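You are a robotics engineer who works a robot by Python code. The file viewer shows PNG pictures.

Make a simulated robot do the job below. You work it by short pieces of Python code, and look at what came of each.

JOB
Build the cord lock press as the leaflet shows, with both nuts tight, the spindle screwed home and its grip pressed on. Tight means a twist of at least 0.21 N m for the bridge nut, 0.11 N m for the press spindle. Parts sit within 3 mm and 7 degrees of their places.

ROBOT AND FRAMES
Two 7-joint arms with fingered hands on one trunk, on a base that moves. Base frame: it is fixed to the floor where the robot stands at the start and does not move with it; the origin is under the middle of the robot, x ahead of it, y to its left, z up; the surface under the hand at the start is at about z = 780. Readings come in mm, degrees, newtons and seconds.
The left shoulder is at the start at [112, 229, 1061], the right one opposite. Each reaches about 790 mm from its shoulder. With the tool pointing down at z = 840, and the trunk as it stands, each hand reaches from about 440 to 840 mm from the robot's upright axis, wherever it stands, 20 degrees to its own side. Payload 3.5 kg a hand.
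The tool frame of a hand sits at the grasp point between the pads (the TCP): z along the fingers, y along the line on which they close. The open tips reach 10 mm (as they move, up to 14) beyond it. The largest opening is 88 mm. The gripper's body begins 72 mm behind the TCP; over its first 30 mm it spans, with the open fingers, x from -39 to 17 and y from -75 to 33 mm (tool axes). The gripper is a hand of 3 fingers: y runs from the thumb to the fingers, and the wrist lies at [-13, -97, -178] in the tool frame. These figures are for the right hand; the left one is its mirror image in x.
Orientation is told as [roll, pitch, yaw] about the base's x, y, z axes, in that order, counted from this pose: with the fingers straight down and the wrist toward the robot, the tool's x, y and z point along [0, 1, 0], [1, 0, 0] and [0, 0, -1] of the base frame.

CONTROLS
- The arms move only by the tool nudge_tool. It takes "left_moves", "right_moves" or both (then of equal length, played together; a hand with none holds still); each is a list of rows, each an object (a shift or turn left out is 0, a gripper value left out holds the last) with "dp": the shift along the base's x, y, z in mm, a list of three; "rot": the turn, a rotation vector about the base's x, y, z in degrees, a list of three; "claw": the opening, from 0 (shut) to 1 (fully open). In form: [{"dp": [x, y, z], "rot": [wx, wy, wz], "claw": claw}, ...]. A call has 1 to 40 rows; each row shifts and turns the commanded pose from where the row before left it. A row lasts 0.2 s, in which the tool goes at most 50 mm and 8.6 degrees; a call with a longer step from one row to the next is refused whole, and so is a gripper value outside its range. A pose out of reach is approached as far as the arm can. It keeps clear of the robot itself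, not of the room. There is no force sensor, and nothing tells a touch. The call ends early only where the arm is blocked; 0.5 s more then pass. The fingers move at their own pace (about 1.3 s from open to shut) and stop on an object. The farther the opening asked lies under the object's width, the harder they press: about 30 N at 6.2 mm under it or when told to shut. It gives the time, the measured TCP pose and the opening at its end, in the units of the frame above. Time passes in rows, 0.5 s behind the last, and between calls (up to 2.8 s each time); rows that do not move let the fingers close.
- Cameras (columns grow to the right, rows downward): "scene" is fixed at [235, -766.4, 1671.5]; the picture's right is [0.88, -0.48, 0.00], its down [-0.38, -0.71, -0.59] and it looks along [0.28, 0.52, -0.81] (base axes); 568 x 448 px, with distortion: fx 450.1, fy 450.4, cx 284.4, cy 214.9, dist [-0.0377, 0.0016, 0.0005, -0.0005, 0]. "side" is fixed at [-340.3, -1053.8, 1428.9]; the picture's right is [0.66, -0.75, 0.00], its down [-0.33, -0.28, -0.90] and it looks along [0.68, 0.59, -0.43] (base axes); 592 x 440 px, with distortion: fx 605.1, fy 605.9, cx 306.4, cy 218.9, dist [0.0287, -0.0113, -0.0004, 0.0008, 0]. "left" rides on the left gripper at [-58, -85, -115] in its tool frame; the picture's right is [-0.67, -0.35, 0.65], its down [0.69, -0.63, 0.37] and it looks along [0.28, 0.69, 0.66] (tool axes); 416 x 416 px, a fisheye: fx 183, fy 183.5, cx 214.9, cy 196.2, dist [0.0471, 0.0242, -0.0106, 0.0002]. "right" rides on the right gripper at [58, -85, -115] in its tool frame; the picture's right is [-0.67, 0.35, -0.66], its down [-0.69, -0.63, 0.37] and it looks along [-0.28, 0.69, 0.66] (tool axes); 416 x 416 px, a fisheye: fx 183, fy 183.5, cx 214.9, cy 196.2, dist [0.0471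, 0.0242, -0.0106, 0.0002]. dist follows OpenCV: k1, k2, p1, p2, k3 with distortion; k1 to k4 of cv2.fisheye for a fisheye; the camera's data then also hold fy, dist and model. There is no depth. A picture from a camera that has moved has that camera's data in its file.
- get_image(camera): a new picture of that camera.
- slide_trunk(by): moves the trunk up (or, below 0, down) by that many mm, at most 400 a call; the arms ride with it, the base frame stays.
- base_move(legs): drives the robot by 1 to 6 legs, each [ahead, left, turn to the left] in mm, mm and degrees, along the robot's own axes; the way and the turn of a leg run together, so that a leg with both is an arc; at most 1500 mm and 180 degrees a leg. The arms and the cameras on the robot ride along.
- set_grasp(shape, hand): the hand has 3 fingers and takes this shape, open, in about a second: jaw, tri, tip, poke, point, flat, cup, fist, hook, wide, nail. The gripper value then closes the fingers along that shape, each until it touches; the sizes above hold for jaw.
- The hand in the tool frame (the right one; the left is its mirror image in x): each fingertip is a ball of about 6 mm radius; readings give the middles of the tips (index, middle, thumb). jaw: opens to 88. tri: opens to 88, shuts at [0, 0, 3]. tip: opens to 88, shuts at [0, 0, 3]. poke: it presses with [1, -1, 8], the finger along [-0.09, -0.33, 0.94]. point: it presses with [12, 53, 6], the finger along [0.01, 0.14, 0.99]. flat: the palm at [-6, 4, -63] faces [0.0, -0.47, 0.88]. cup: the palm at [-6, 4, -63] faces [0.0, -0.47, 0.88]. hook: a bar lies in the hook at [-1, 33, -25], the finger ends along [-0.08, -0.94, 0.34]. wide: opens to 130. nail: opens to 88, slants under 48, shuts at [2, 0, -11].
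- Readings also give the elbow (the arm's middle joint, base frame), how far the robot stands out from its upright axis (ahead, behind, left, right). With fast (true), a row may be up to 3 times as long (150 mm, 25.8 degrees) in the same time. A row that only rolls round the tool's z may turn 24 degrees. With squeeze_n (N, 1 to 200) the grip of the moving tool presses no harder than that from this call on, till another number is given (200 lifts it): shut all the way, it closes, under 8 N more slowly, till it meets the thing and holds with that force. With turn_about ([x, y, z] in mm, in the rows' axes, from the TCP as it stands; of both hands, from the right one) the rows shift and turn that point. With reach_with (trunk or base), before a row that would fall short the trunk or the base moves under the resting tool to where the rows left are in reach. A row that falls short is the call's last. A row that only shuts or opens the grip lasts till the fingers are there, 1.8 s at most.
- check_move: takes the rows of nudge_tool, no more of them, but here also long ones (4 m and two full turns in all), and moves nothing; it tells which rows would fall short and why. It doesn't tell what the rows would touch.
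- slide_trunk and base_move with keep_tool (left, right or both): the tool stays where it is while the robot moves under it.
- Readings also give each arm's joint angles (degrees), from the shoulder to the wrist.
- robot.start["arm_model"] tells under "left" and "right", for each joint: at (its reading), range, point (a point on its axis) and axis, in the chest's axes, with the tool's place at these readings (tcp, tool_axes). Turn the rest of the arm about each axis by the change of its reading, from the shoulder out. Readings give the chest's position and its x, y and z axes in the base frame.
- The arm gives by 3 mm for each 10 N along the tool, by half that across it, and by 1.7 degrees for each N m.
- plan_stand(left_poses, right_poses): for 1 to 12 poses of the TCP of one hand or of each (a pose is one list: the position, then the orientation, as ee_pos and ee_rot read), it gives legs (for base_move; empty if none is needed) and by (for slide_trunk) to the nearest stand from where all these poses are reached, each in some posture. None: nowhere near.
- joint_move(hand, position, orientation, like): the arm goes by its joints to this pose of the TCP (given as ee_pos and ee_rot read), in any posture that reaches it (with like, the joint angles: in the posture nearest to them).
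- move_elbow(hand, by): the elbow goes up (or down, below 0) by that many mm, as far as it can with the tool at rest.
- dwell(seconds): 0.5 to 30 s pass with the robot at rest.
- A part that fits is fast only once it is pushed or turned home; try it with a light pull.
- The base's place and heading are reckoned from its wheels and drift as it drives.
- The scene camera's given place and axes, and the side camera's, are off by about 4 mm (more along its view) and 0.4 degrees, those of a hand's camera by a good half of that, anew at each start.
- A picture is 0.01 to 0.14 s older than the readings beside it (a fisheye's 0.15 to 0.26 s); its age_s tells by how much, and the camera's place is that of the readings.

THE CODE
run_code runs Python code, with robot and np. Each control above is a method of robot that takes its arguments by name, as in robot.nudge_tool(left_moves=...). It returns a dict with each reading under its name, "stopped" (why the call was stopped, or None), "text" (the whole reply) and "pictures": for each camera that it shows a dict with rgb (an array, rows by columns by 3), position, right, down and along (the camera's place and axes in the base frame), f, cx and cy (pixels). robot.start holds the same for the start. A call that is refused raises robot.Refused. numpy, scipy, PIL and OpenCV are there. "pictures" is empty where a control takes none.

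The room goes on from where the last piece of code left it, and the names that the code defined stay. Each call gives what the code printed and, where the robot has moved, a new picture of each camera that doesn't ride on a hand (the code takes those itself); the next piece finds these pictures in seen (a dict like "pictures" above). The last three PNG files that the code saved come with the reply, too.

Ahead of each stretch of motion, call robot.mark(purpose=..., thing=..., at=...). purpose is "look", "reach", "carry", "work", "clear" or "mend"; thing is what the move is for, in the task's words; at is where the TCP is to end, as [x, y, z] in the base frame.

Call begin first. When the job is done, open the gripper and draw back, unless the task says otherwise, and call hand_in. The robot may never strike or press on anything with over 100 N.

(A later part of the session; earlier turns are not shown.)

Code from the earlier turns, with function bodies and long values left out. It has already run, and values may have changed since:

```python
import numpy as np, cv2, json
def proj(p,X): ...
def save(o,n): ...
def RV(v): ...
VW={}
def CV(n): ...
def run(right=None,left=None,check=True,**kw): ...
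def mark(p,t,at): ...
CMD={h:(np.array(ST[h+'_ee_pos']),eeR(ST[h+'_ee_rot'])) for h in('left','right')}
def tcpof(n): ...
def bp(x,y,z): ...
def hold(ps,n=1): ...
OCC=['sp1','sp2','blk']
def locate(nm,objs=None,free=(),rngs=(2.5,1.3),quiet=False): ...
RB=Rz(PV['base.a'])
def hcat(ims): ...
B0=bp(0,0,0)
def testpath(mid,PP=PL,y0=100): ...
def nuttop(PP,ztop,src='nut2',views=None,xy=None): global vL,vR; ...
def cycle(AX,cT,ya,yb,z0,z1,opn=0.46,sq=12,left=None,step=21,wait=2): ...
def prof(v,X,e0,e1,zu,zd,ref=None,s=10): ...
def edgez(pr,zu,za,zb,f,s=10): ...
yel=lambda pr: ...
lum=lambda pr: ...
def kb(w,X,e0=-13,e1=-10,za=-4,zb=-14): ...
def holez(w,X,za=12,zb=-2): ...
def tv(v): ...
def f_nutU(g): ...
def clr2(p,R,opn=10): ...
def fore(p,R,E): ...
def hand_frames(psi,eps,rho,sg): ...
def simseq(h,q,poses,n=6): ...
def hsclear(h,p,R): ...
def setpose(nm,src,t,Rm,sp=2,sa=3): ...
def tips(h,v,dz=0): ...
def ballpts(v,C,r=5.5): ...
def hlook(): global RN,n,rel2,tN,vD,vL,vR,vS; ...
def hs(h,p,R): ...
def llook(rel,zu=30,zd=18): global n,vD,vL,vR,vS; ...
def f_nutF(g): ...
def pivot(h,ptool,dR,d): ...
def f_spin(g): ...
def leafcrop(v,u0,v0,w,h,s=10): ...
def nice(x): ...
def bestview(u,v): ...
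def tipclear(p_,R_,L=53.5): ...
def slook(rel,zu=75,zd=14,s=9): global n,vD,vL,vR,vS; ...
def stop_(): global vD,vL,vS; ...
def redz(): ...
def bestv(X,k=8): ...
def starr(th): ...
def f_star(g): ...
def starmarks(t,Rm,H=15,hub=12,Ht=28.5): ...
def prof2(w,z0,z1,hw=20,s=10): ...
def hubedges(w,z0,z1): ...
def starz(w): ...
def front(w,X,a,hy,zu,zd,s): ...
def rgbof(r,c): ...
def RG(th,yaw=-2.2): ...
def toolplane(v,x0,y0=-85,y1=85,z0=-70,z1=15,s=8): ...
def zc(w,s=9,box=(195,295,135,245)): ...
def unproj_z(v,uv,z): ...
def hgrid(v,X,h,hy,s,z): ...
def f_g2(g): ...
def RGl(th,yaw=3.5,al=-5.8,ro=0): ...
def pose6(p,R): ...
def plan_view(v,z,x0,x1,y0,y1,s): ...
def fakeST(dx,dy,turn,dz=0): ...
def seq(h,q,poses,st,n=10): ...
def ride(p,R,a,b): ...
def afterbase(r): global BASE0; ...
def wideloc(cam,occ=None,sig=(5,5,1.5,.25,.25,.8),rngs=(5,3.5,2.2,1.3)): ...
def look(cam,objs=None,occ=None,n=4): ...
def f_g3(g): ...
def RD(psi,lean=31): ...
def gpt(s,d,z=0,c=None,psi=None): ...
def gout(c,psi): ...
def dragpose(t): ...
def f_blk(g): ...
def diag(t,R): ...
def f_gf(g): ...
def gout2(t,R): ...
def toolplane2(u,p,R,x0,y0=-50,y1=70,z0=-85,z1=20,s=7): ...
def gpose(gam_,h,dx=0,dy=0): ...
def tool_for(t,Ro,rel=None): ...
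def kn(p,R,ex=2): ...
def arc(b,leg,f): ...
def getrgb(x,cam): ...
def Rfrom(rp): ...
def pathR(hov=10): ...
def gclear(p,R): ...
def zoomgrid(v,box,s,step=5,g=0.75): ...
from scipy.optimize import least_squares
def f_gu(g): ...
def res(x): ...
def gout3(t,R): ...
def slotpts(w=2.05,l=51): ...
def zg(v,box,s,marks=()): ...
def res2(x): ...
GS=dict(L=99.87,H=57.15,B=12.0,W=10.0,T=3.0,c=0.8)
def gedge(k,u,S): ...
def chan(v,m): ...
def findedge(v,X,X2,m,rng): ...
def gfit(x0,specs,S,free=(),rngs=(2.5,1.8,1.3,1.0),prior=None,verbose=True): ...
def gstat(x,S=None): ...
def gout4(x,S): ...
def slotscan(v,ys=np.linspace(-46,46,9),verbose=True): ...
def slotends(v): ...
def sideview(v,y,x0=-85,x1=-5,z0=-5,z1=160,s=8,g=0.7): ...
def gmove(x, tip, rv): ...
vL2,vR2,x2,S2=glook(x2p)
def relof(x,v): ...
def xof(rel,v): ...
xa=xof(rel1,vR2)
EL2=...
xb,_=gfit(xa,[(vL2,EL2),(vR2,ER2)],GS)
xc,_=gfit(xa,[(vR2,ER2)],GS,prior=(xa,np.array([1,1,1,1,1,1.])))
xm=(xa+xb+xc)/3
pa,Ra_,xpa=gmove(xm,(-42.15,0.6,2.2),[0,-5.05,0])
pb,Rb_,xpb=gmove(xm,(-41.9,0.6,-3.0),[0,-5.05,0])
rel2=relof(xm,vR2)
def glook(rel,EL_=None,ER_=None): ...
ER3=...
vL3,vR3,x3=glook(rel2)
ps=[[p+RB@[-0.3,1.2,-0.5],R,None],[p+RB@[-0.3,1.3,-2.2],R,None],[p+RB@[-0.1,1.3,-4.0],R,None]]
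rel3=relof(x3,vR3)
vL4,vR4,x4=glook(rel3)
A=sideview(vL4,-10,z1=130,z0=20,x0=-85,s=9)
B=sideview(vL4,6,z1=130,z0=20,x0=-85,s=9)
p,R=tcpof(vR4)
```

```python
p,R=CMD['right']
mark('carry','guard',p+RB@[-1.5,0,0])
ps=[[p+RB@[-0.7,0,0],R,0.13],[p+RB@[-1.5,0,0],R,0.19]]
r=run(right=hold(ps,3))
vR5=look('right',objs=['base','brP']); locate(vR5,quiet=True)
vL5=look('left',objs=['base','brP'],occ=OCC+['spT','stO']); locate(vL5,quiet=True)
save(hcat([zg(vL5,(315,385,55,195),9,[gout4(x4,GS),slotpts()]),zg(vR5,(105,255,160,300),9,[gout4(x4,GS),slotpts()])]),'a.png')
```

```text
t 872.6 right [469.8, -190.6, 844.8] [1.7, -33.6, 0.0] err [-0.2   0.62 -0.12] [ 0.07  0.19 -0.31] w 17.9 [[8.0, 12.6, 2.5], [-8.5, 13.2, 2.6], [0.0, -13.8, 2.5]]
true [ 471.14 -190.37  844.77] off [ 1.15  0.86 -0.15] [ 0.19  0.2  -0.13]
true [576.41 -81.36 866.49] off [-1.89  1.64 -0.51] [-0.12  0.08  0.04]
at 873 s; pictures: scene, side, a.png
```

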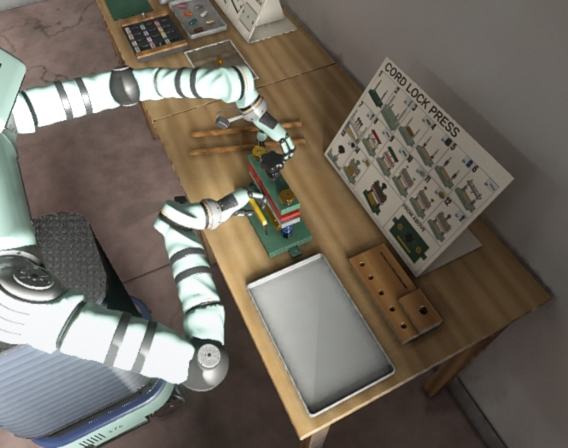

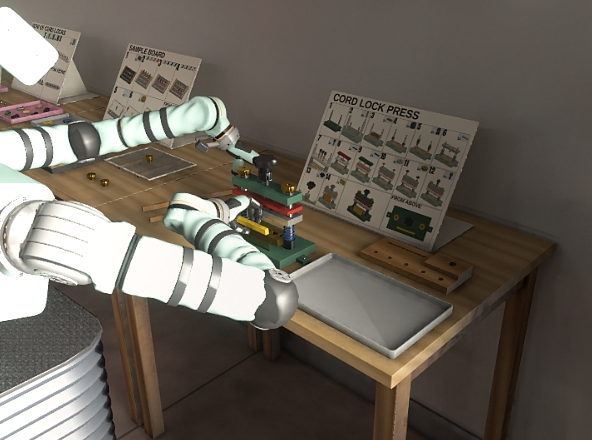

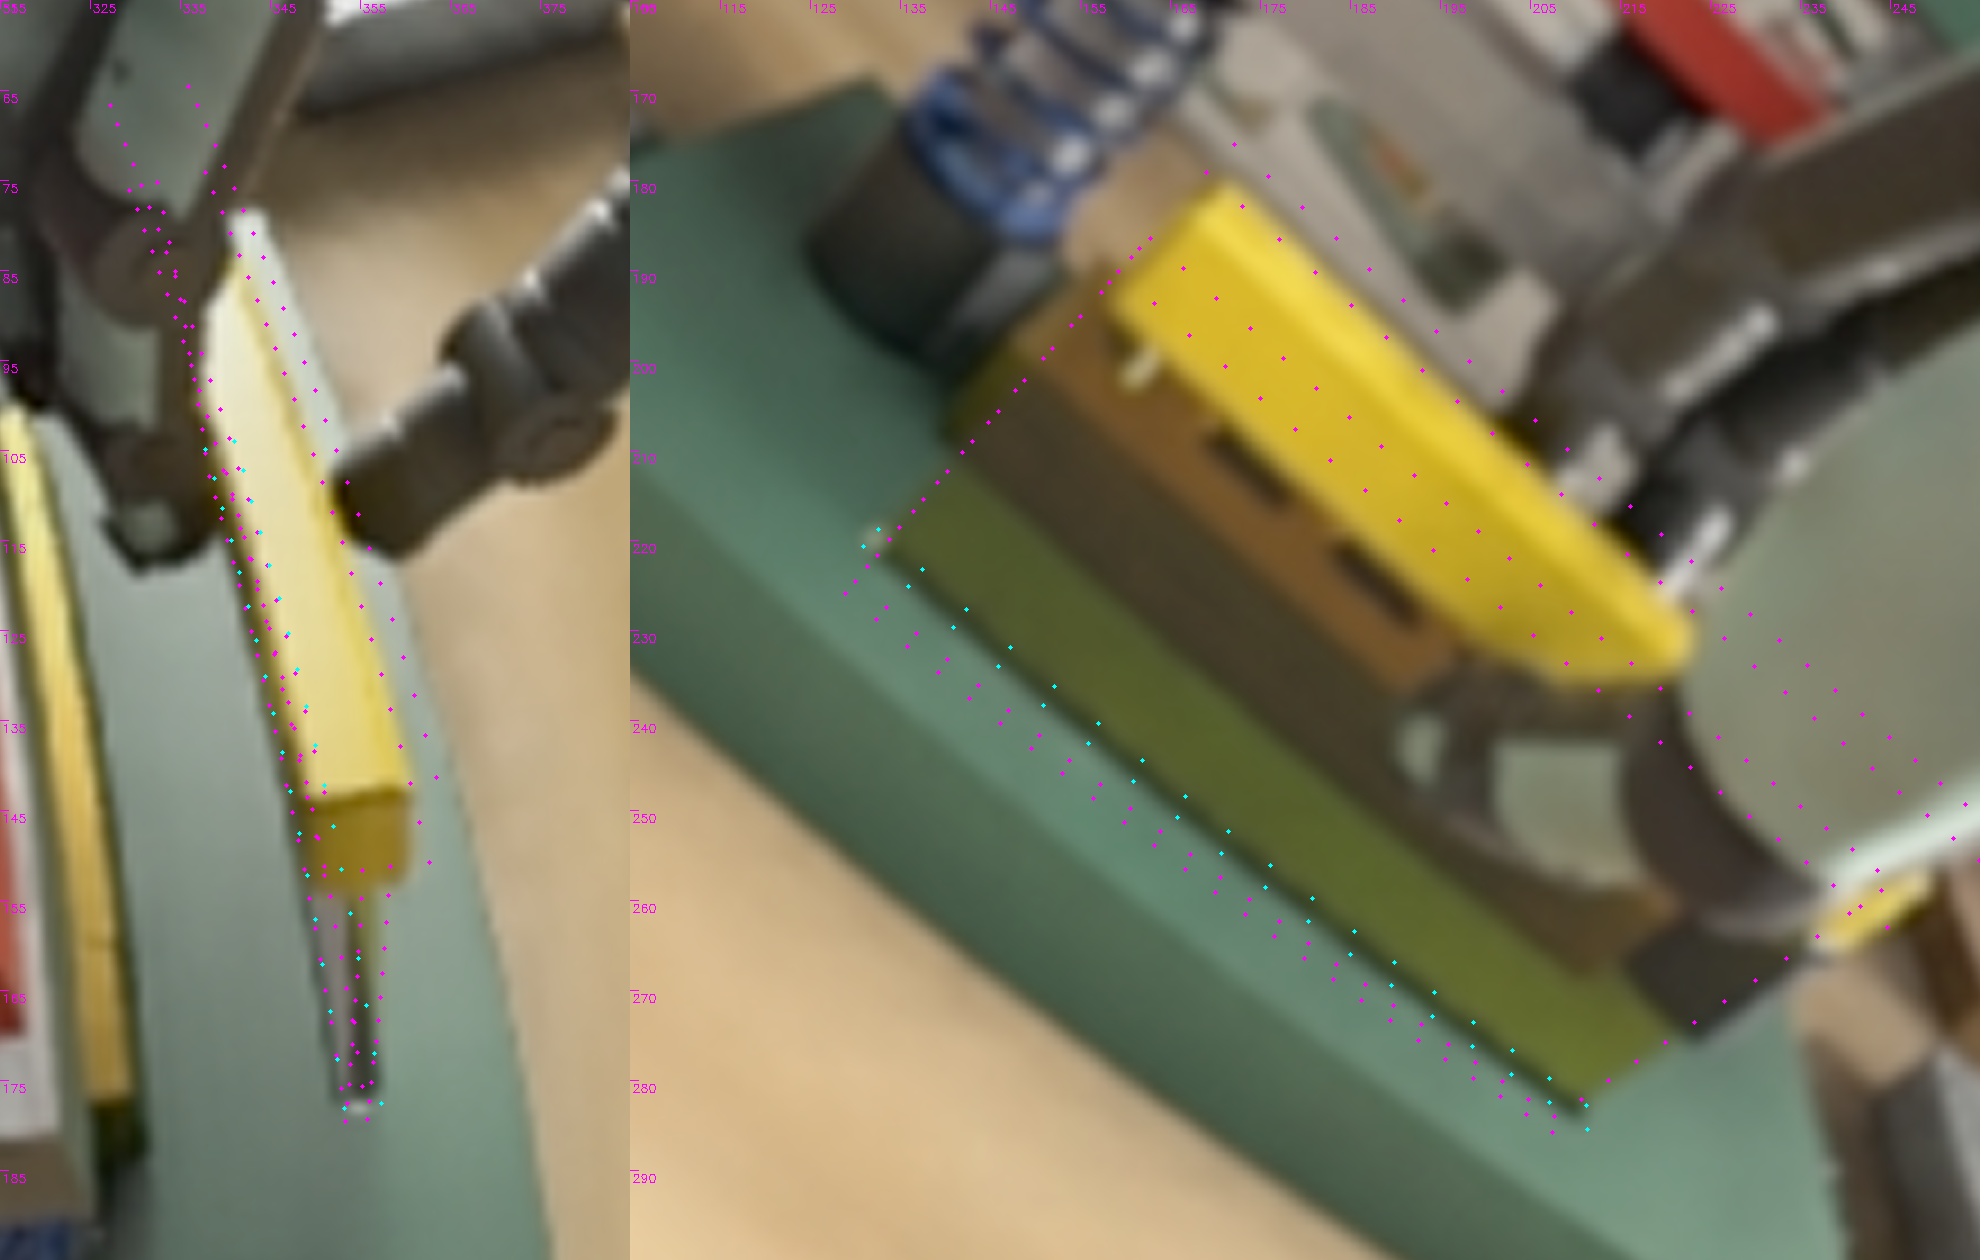

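```python
xi=np.r_[bp(-44,0.3,45.5),0,-2.5,0]
EL5=[('tf',10,47,10,'b'),('Lt',-3,3,3,'g'),('Lf',-4,4,3,'b'),('Lb',-4,-2.7,2,'b'),('sLf',-28,-10,6,'lr')]
ER5=[('tb',10,47,9,'y'),('bf',14,47,9,'g'),('Lf',-4,4,3,'y'),('sLf',-41,-31,5,'lr'),('sRk',-42,-36,3,'lr'),('Rk',-4,4,3,'y')]
x5,_=gfit(xi,[(vL5,EL5),(vR5,ER5)],GS,prior=(xi,np.array([3,2,3,2,3,1.]))); gstat(x5)
print(np.round(RB.T@(x5[:3]+RB@RV(x5[3:])@[0,0,-x5[2]+803.9]-B0),2))
save(hcat([zg(vL5,(315,385,55,195),9,[gout4(x5,GS),slotpts()]),zg(vR5,(105,255,160,300),9,[gout4(x5,GS),slotpts()])]),'a.png')
p,R=tcpof(vR5)
for n,tp in zip(('index','middle','thumb'),VW[vR5]['st']['right_fingertips']):
    c=p+R@(np.array(tp)+[0,0,-3.3]); print(n,np.round(RB.T@(c-B0),1), 'in guard',np.round((RB@RV(x5[3:])).T@(c-x5[:3]),1))
save(hcat([sideview(vL5,-10,z1=130,z0=20,x0=-85,s=9),sideview(vL5,6,z1=130,z0=20,x0=-85,s=9)]),'b.png')
```

```text
[('l', 'tf', 7, -0.02, 0.6), ('l', 'Lt', 3, -0.6, 0.2), ('l', 'Lf', 3, 0.07, 0.23), ('l', 'Lb', 2, 0.76, 0.05), ('l', 'sLf', 3, 0.14, 0.3), ('r', 'tb', 9, -0.07, 0.35), ('r', 'bf', 9, 0.1, 0.37), ('r', 'Lf', 3, 0.06, 0.29), ('r', 'sLf', 4, 0.13, 0.16), ('r', 'sRk', 3, -0.15, 0.1), ('r', 'Rk', 3, -0.1, 0.25)]
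{'L': 99.43, 'H': 56.16, 'B': 12.75, 'W': 9.83, 'T': 2.47, 'c': 0.8}
bar [-46.03  -0.4   45.37] rv [ 0.64 -7.97 -1.14] tipL [-37.29  49.85  -9.63] tipR [-39.2  -49.55 -10.87]
[-39.75   0.04   0.46]
index [-34.9   8.6  48.7] in guard [11.3  9.3  1.7]
middle [-33.4  -7.8  48.6] in guard [13.1 -7.1  1.5]
thumb [-56.4  -0.2  33.9] in guard [-11.9  -0.2  -9.9]
at 873 s; pictures: a.png, b.png
```

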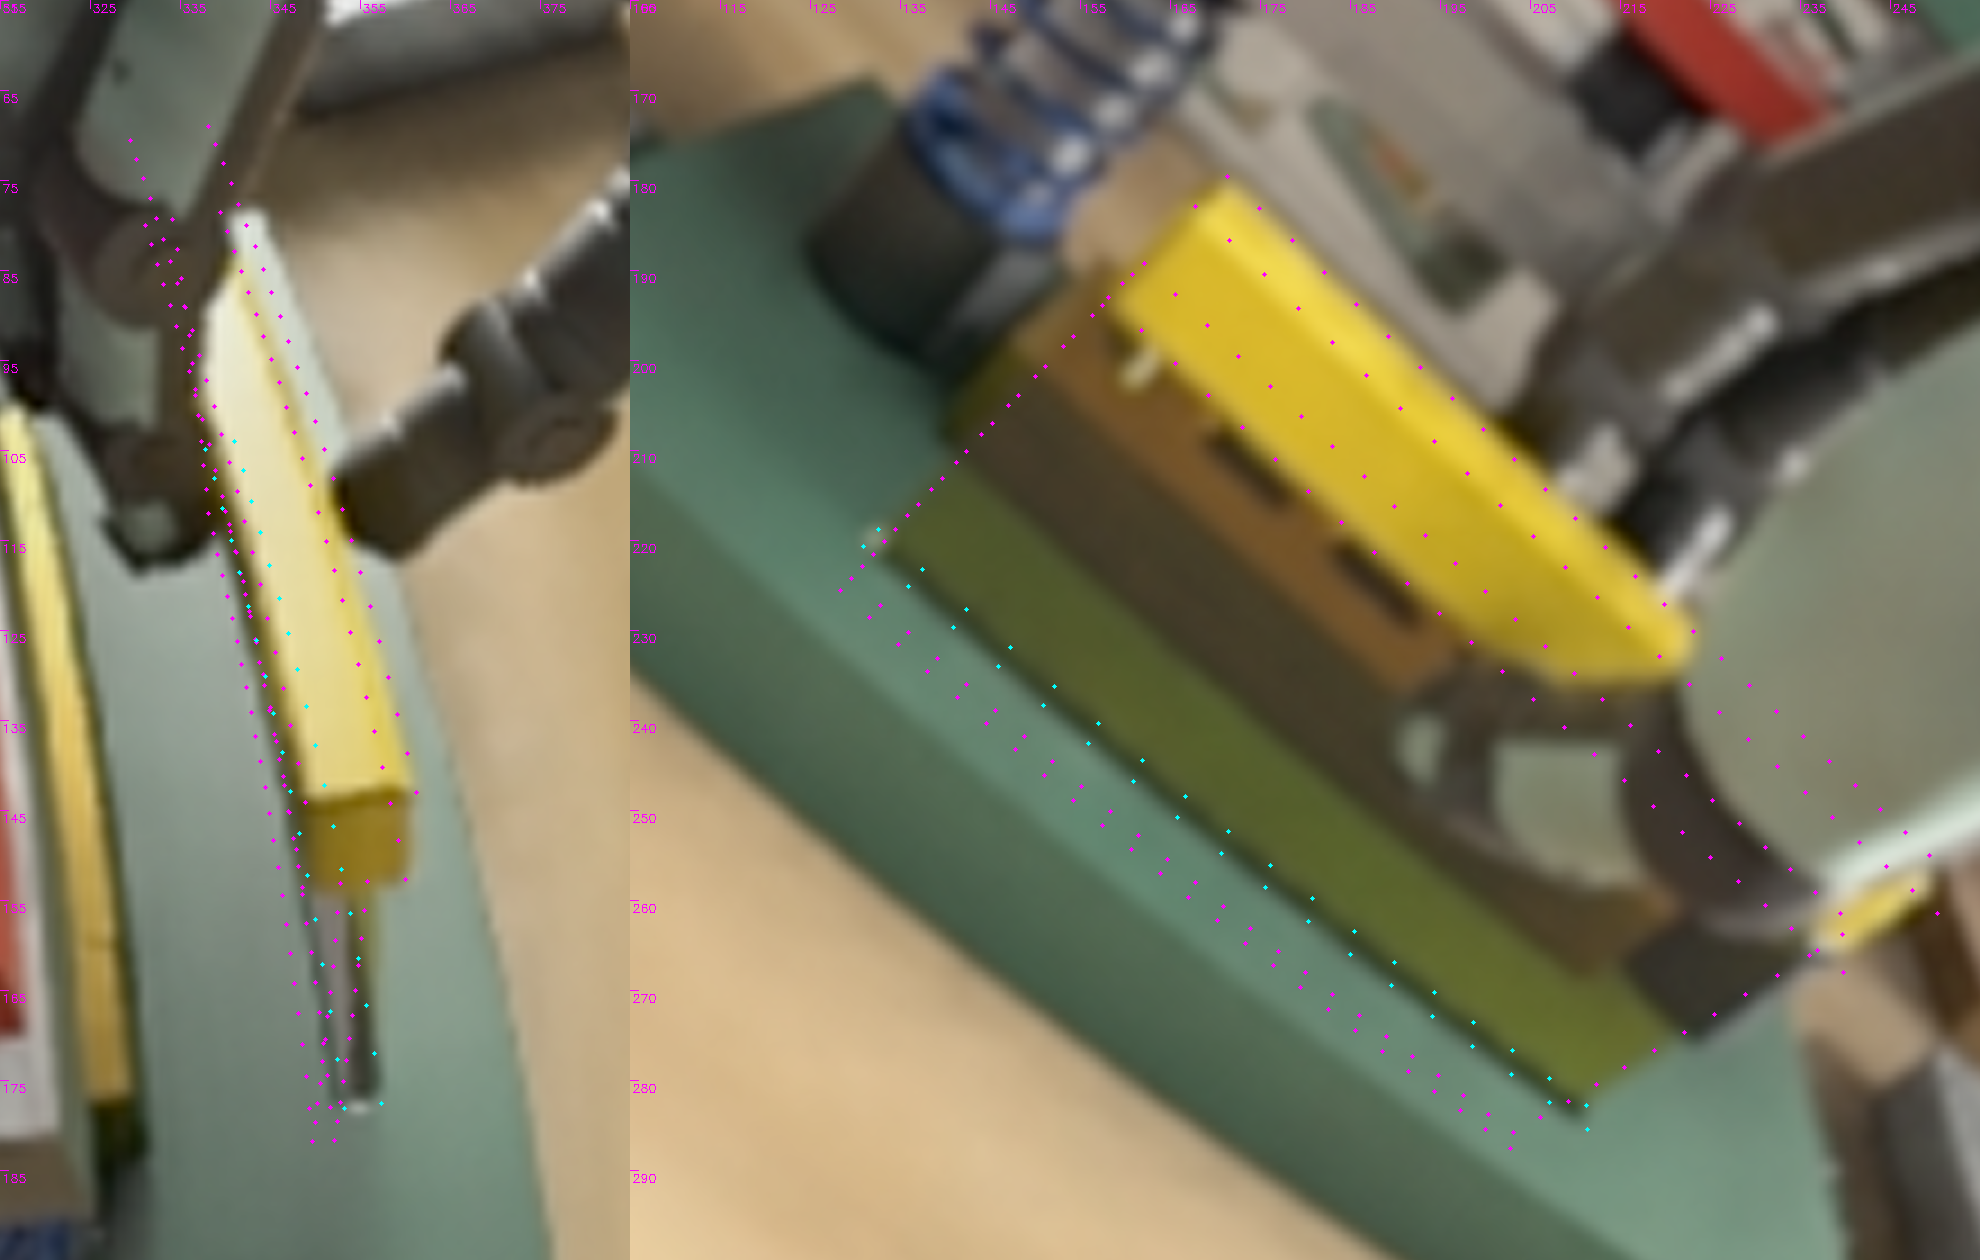

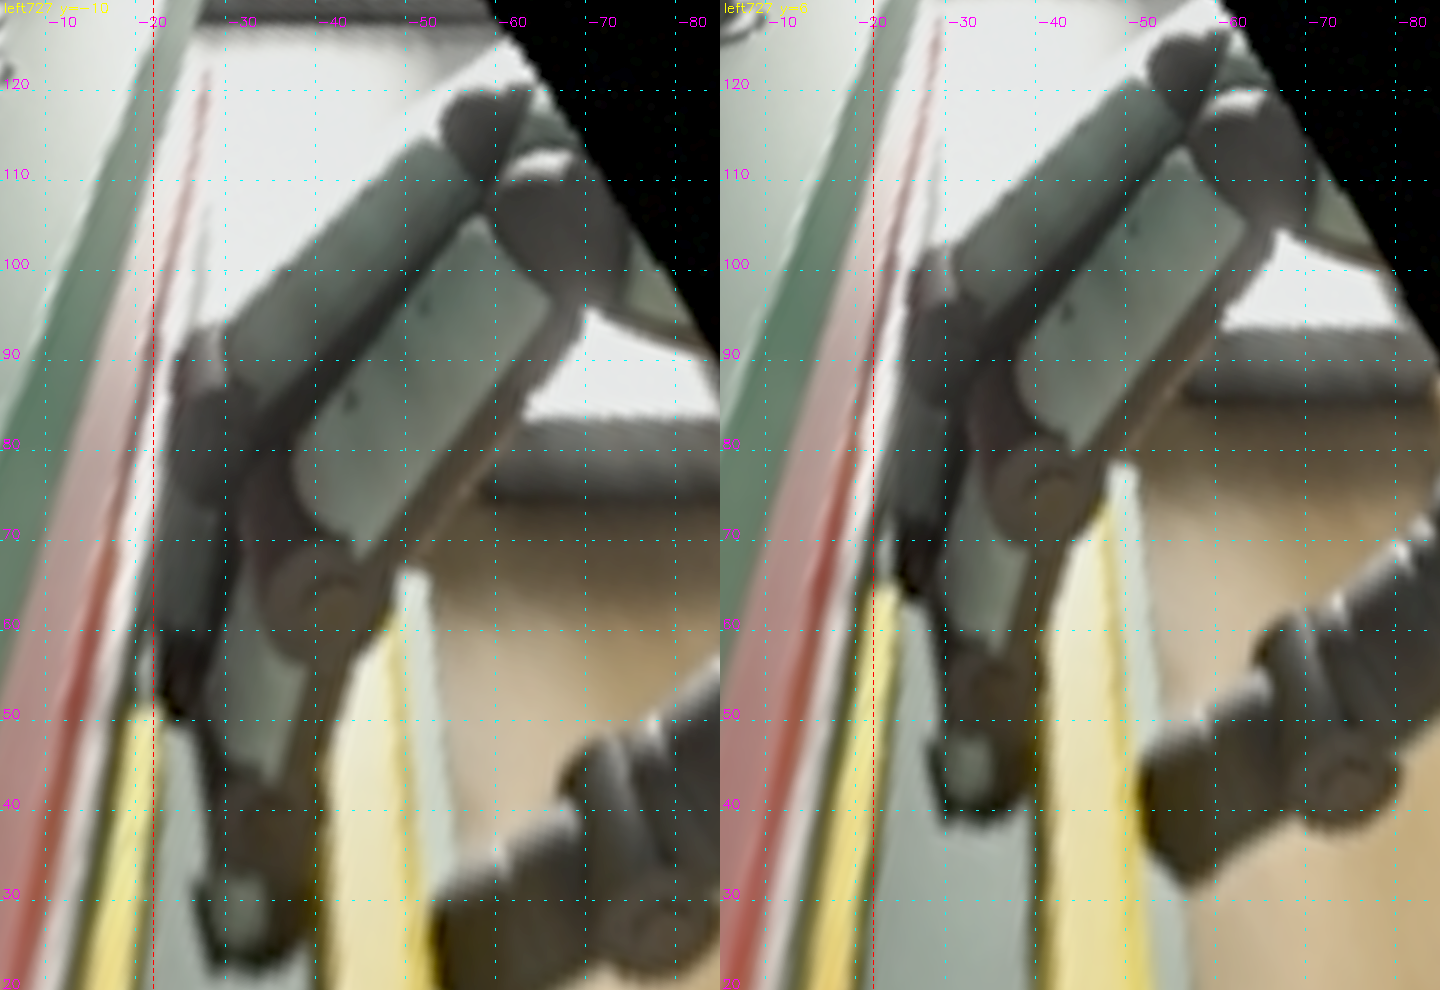

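```python
def gx(z):
    R=RB@RV([z[2],z[1],0]); return np.r_[bp(-42.0+z[4],z[3],0)+R@[0,0,z[0]],z[2],z[1],0]
def gfit2(z0,specs,S=None,rngs=(2.0,1.5,1.2,1.0),verbose=True):
    S=S or GS; z=np.array(z0,float)
    for rng in rngs:
        x=gx(z); R=RB@RV(x[3:6]); M=[]
        for v,E in specs:
            for k,a,b,n,m in E:
                u=np.linspace(a,b,n); X=x[:3]+gedge(k,u,S)@R.T; X2=x[:3]+gedge(k,u+0.1,S)@R.T
                f=findedge(v,X,X2,m,rng); ok=np.array([e[3] and e[2]>2 for e in f])
                if ok.any(): M.append((v,k,u[ok],np.array([e[0] for e in f])[ok],np.array([e[1] for e in f])[ok]))
        def rs(z,parts=False):
            x=gx(z); R=RB@RV(x[3:6]); o=[((proj(CV(v),x[:3]+gedge(k,u,S)@R.T)-p)*n).sum(1) for v,k,u,p,n in M]
            return o if parts else np.concatenate(o+[[z[4]/0.3*0.3,(z[3]-0.3)/0.5*0.3]])
        s=least_squares(rs,z,loss='soft_l1',f_scale=0.3); z=s.x
    if verbose: print([(v[:1],k,len(r_),round(float(np.median(r_)),2),round(float(np.std(r_)),2)) for (v,k,u,p,n),r_ in zip(M,rs(z,True))])
    print('bar height %.2f tilt %.2f roll %.2f y %.2f dx %.2f'%tuple(z)); return z
EL6=[('tf',10,47,10,'y'),('Lt',-3,3,3,'g'),('Lf',-4,4,3,'y'),('Lb',-4,-2.7,2,'y')]
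z5=gfit2([45.5,-2.5,0,0.3,0],[(vL5,EL6),(vR5,ER5)]); x5=gx(z5); gstat(x5)
z4=gfit2([50,-5.5,0,0.3,0],[(vL4,EL6),(vR4,ER3)])
z3=gfit2([54,-5.5,0,0.3,0],[(vL3,EL6),(vR3,ER3)])
save(hcat([zg(vL5,(315,385,55,195),9,[gout4(x5,GS),slotpts()]),zg(vR5,(105,255,160,300),9,[gout4(x5,GS),slotpts()])]),'a.png')
p,R=tcpof(vR5)
for n,tp in zip(('index','middle','thumb'),VW[vR5]['st']['right_fingertips']):
    c=p+R@(np.array(tp)+[0,0,-3.3]); print(n,np.round(RB.T@(c-B0),1), 'in guard',np.round((RB@RV(x5[3:])).T@(c-x5[:3]),1))
```

```text
[('l', 'tf', 10, -0.03, 0.24), ('l', 'Lt', 3, -0.37, 0.05), ('l', 'Lf', 3, 0.29, 0.05), ('l', 'Lb', 2, 0.6, 0.25), ('r', 'tb', 9, -0.19, 0.27), ('r', 'bf', 9, 0.3, 0.34), ('r', 'Lf', 3, 0.15, 0.3), ('r', 'sLf', 5, 0.0, 0.19), ('r', 'sRk', 3, 0.09, 0.08), ('r', 'Rk', 1, -0.84, 0.0)]
bar height 45.47 tilt -4.69 roll 0.80 y 0.20 dx 0.42
bar [-45.3   -0.43  45.31] rv [ 0.8  -4.69  0.  ] tipL [-40.74  50.06  -9.97] tipR [-40.68 -49.36 -11.35]
[('l', 'tf', 10, -0.05, 0.34), ('l', 'Lt', 1, -0.96, 0.0), ('l', 'Lf', 3, 0.11, 0.13), ('l', 'Lb', 2, 0.41, 0.15), ('r', 'tb', 9, -0.12, 0.14), ('r', 'bf', 9, 0.21, 0.12), ('r', 'Lf', 3, -0.24, 0.17), ('r', 'sLf', 5, -0.08, 0.18), ('r', 'sLf', 1, 0.68, 0.0), ('r', 'sRk', 3, 0.11, 0.05), ('r', 'Rk', 1, 0.47, 0.0)]
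bar height 50.50 tilt -6.22 roll -1.14 y -0.22 dx 0.52
[('l', 'tf', 10, -0.03, 0.26), ('l', 'Lt', 3, -0.73, 0.08), ('l', 'Lf', 3, 0.09, 0.05), ('l', 'Lb', 2, 0.58, 0.1), ('r', 'tb', 9, 0.22, 0.25), ('r', 'bf', 9, -0.07, 0.11), ('r', 'Lf', 3, -0.03, 0.13), ('r', 'sLf', 5, -0.1, 0.12), ('r', 'sLf', 2, 0.03, 0.05), ('r', 'sRk', 3, 0.2, 0.08), ('r', 'Rk', 1, 0.87, 0.0)]
bar height 54.08 tilt -5.11 roll -0.05 y -0.93 dx 0.45
index [-34.9   8.6  48.7] in guard [10.6  9.1  2.4]
middle [-33.4  -7.8  48.6] in guard [12.1 -7.3  2.4]
thumb [-56.4  -0.2  33.9] in guard [-12.    0.  -10.4]
at 873 s; pictures: a.png
```

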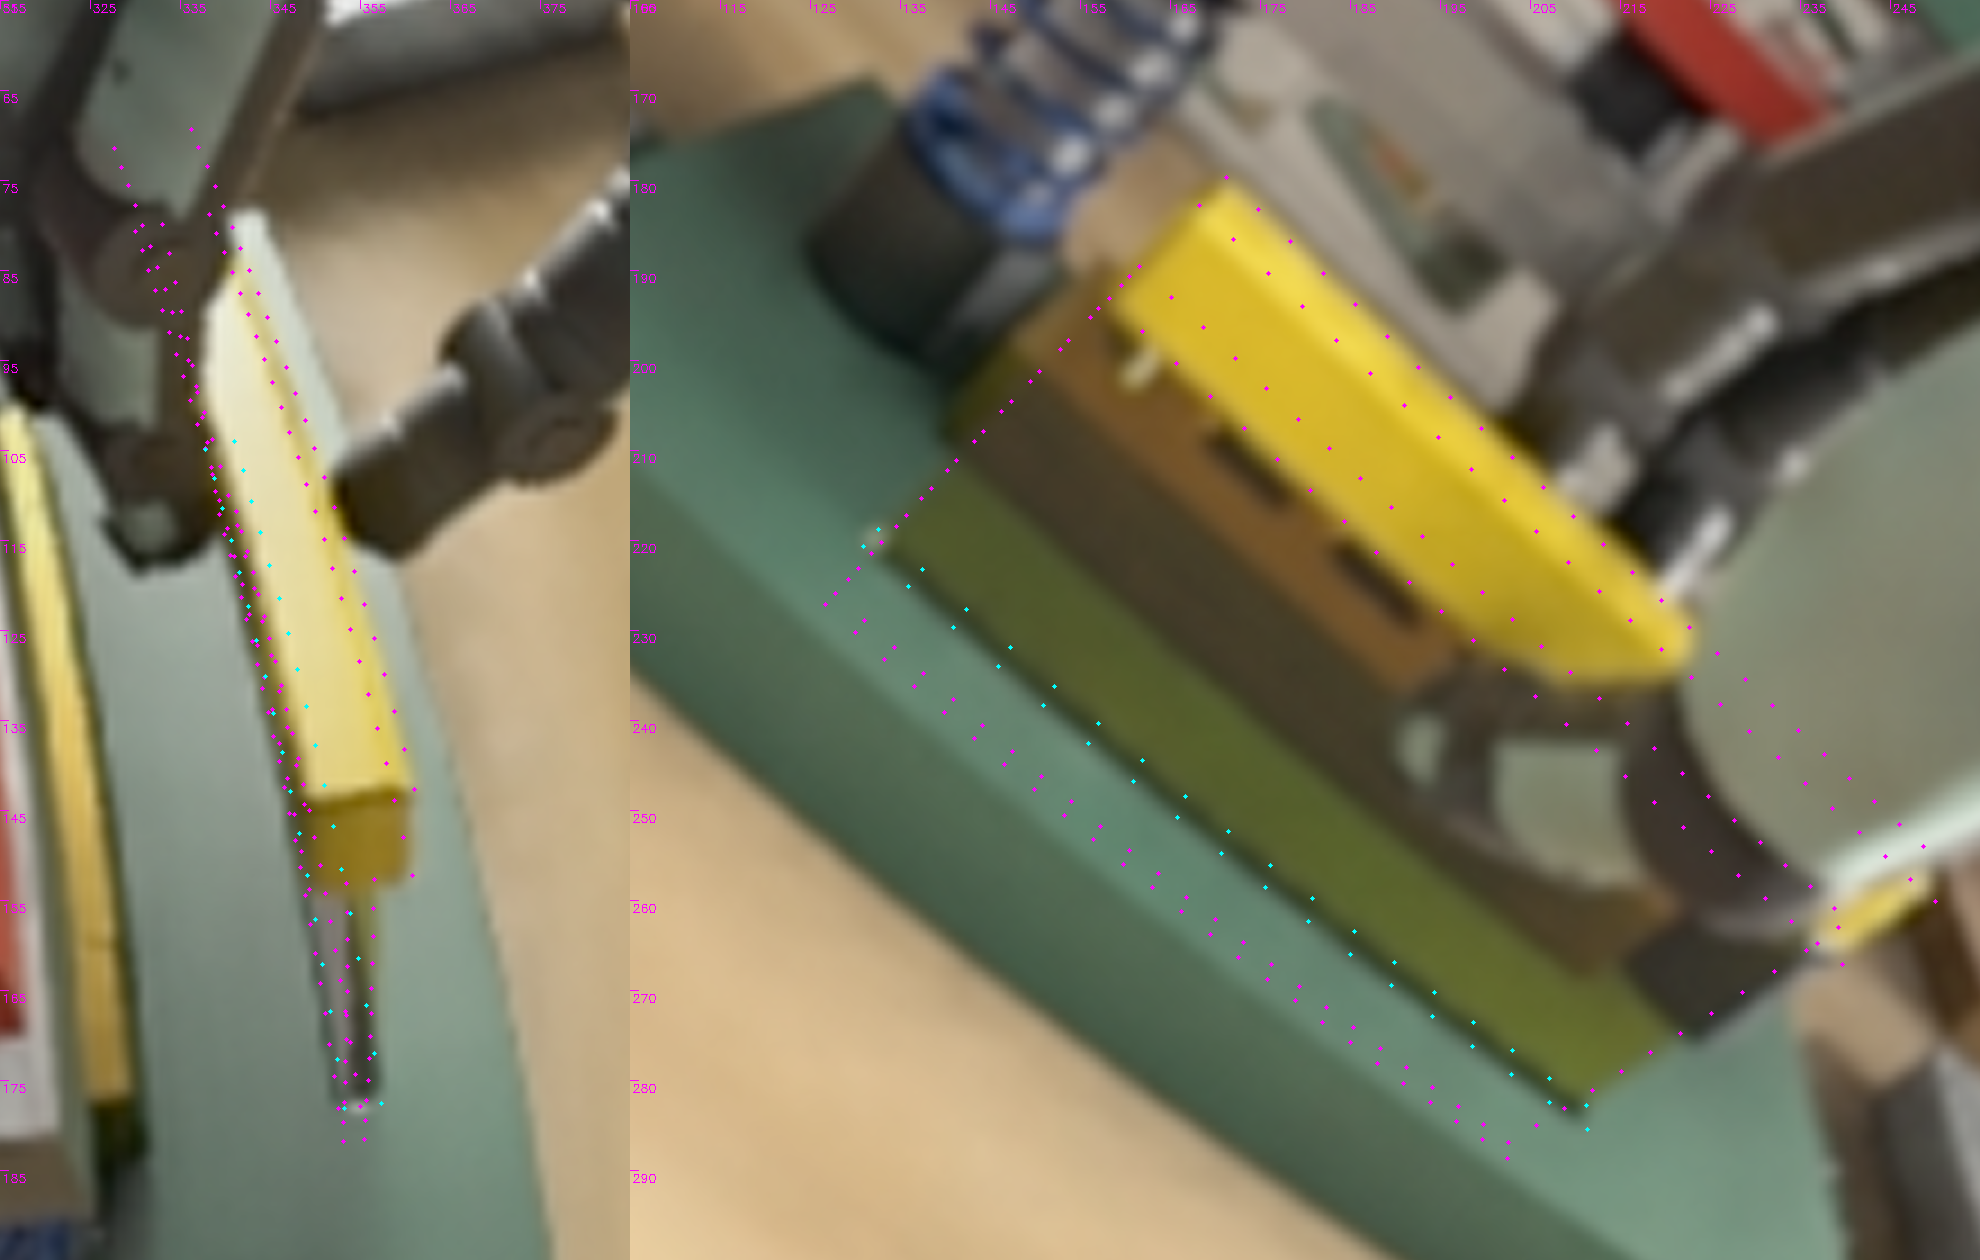

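```python
p,R=CMD['right']; pS=p.copy()
mark('work','guard',p+RB@[-10,0,5.5])
W=[(0,0,3),(-0.6,0,6.5),(-2.8,0,10),(-6.5,0,11.5),(-9.8,0,11),(-10.4,0,9),(-10.2,0,7.2),(-9.8,0,5.5)]
ps=[[p+RB@np.array(w,float),R,None] for w in W]
r=run(right=hold(ps,3))
def slook(z0,EL_=EL6,ER_=ER5):
    vR=look('right',objs=['base','brP']); locate(vR,quiet=True)
    vL=look('left',objs=['base','brP'],occ=OCC+['spT','stO']); locate(vL,quiet=True)
    z=gfit2(z0,[(vL,EL_),(vR,ER_)]); x=gx(z)
    p,R=tcpof(vR)
    for n,tp in zip(('index','middle','thumb'),VW[vR]['st']['right_fingertips']):
        c=p+R@(np.array(tp)+[0,0,-3.3]); print(n,np.round(RB.T@(c-B0),1), 'in guard',np.round((RB@RV(x[3:])).T@(c-x[:3]),1))
    save(hcat([zg(vL,(315,385,55,195),9,[gout4(x5,GS),slotpts()]),zg(vR,(105,255,160,300),9,[gout4(x5,GS),slotpts()])]),'a.png')
    return vL,vR,z
vL6,vR6,z6=slook(z5)
```

```text
t 875.3 right [460.2, -190.8, 852.5] [1.6, -34.1, 0.1] err [-0.    0.04  2.08] [-0.01 -0.31 -0.26] w 17.3 [[7.1, 14.3, 3.4], [-7.2, 15.1, 2.5], [0.8, -14.7, 2.8]]
true [ 461.58 -189.41  852.34] off [1.37 1.43 1.91] [ 0.13 -0.19 -0.32]
true [575.96 -80.8  866.89] off [-2.34  2.2  -0.11] [-0.1   0.1   0.05]
[('l', 'tf', 10, 0.05, 0.05), ('l', 'Lt', 3, -0.52, 0.05), ('l', 'Lf', 3, 0.2, 0.0), ('l', 'Lb', 2, 0.54, 0.25), ('r', 'tb', 8, -0.16, 0.45), ('r', 'bf', 9, 0.04, 0.28), ('r', 'Lf', 3, 0.27, 0.09), ('r', 'sLf', 5, -0.19, 0.15), ('r', 'sRk', 3, 0.1, 0.2), ('r', 'Rk', 2, 0.38, 0.2)]
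bar height 44.37 tilt -2.32 roll 1.16 y 0.31 dx 0.22
index [-42.6   8.4  56.6] in guard [ 1.5  9.2 12. ]
middle [-41.6  -5.9  57.4] in guard [ 2.5 -5.  13.1]
thumb [-66.6   1.2  40.7] in guard [-23.1   1.7  -2.7]
at 875 s; pictures: scene, side, a.png
```

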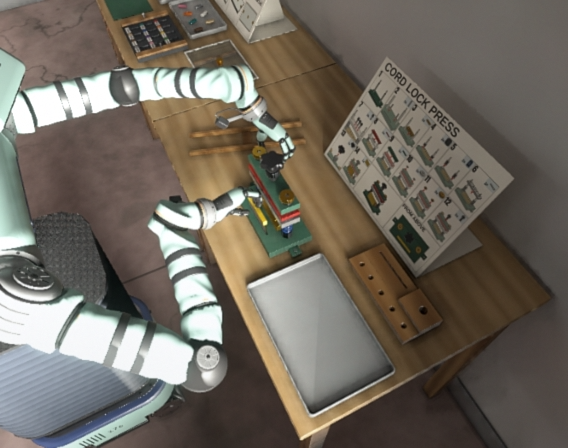

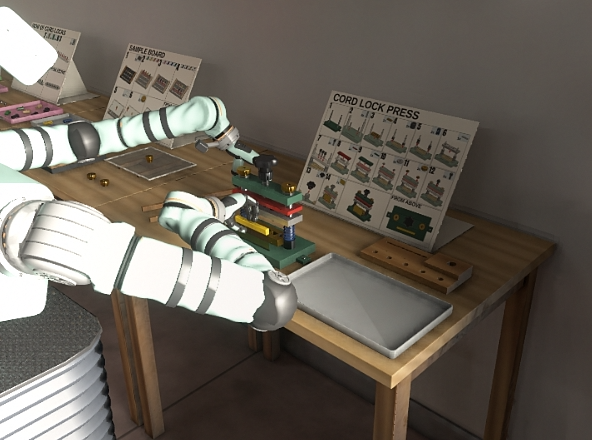

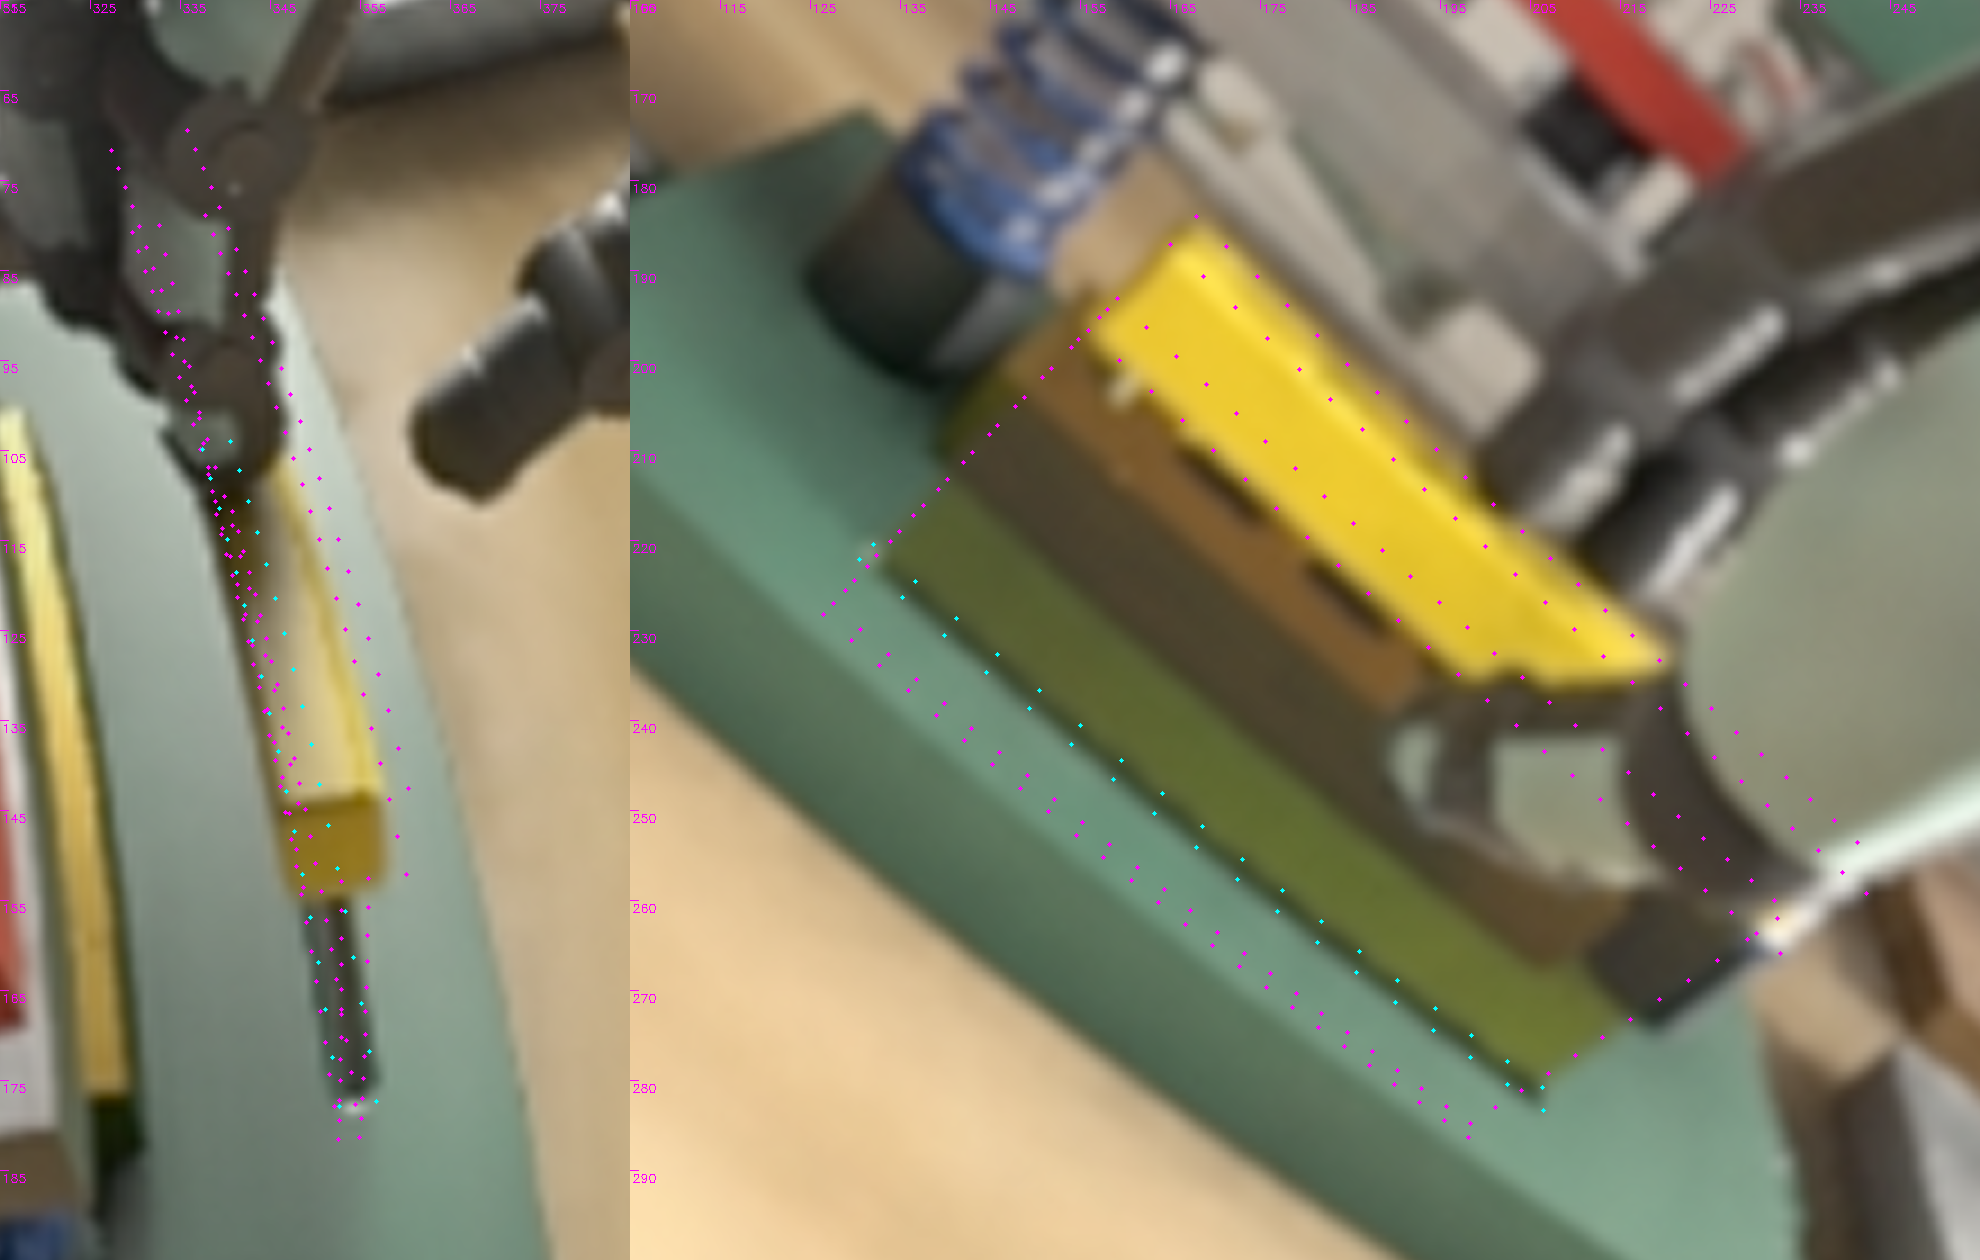

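```python
p,R=CMD['right']
ps=[[p+RB@np.array(w,float),R,None] for w in [(-0.4,0,-1.2),(-0.8,0,-2.5)]]
r=run(right=hold(ps,3))
vL7,vR7,z7=slook(z6)
```

```text
t 876.8 right [459.8, -189.9, 851.6] [1.6, -34.3, 0.1] err [0.4  0.91 3.68] [-0.01 -0.51 -0.26] w 17.2 [[7.1, 14.3, 3.4], [-7.2, 15.1, 2.5], [0.8, -14.7, 2.8]]
true [ 461.33 -189.54  852.56] off [1.93 1.27 4.64] [ 0.03 -0.59 -0.37]
true [575.66 -81.09 867.08] off [-2.64  1.91  0.08] [-0.09  0.07  0.04]
[('l', 'tf', 10, 0.04, 0.09), ('l', 'Lt', 3, -0.48, 0.0), ('l', 'Lf', 3, 0.19, 0.05), ('l', 'Lb', 2, 0.54, 0.15), ('r', 'tb', 9, -0.01, 0.28), ('r', 'bf', 9, 0.01, 0.27), ('r', 'Lf', 3, 0.58, 0.09), ('r', 'sLf', 5, -0.18, 0.12), ('r', 'sRk', 3, 0.2, 0.05), ('r', 'Rk', 2, -0.03, 0.71)]
bar height 44.26 tilt -4.01 roll 1.10 y 0.20 dx 0.54
index [-42.9   8.3  56.8] in guard [ 2.6  9.1 12.4]
middle [-41.9  -6.   57.7] in guard [ 3.6 -5.1 13.4]
thumb [-66.8   1.   40.8] in guard [-22.4   1.6  -1.8]
at 877 s; pictures: scene, side, a.png
```

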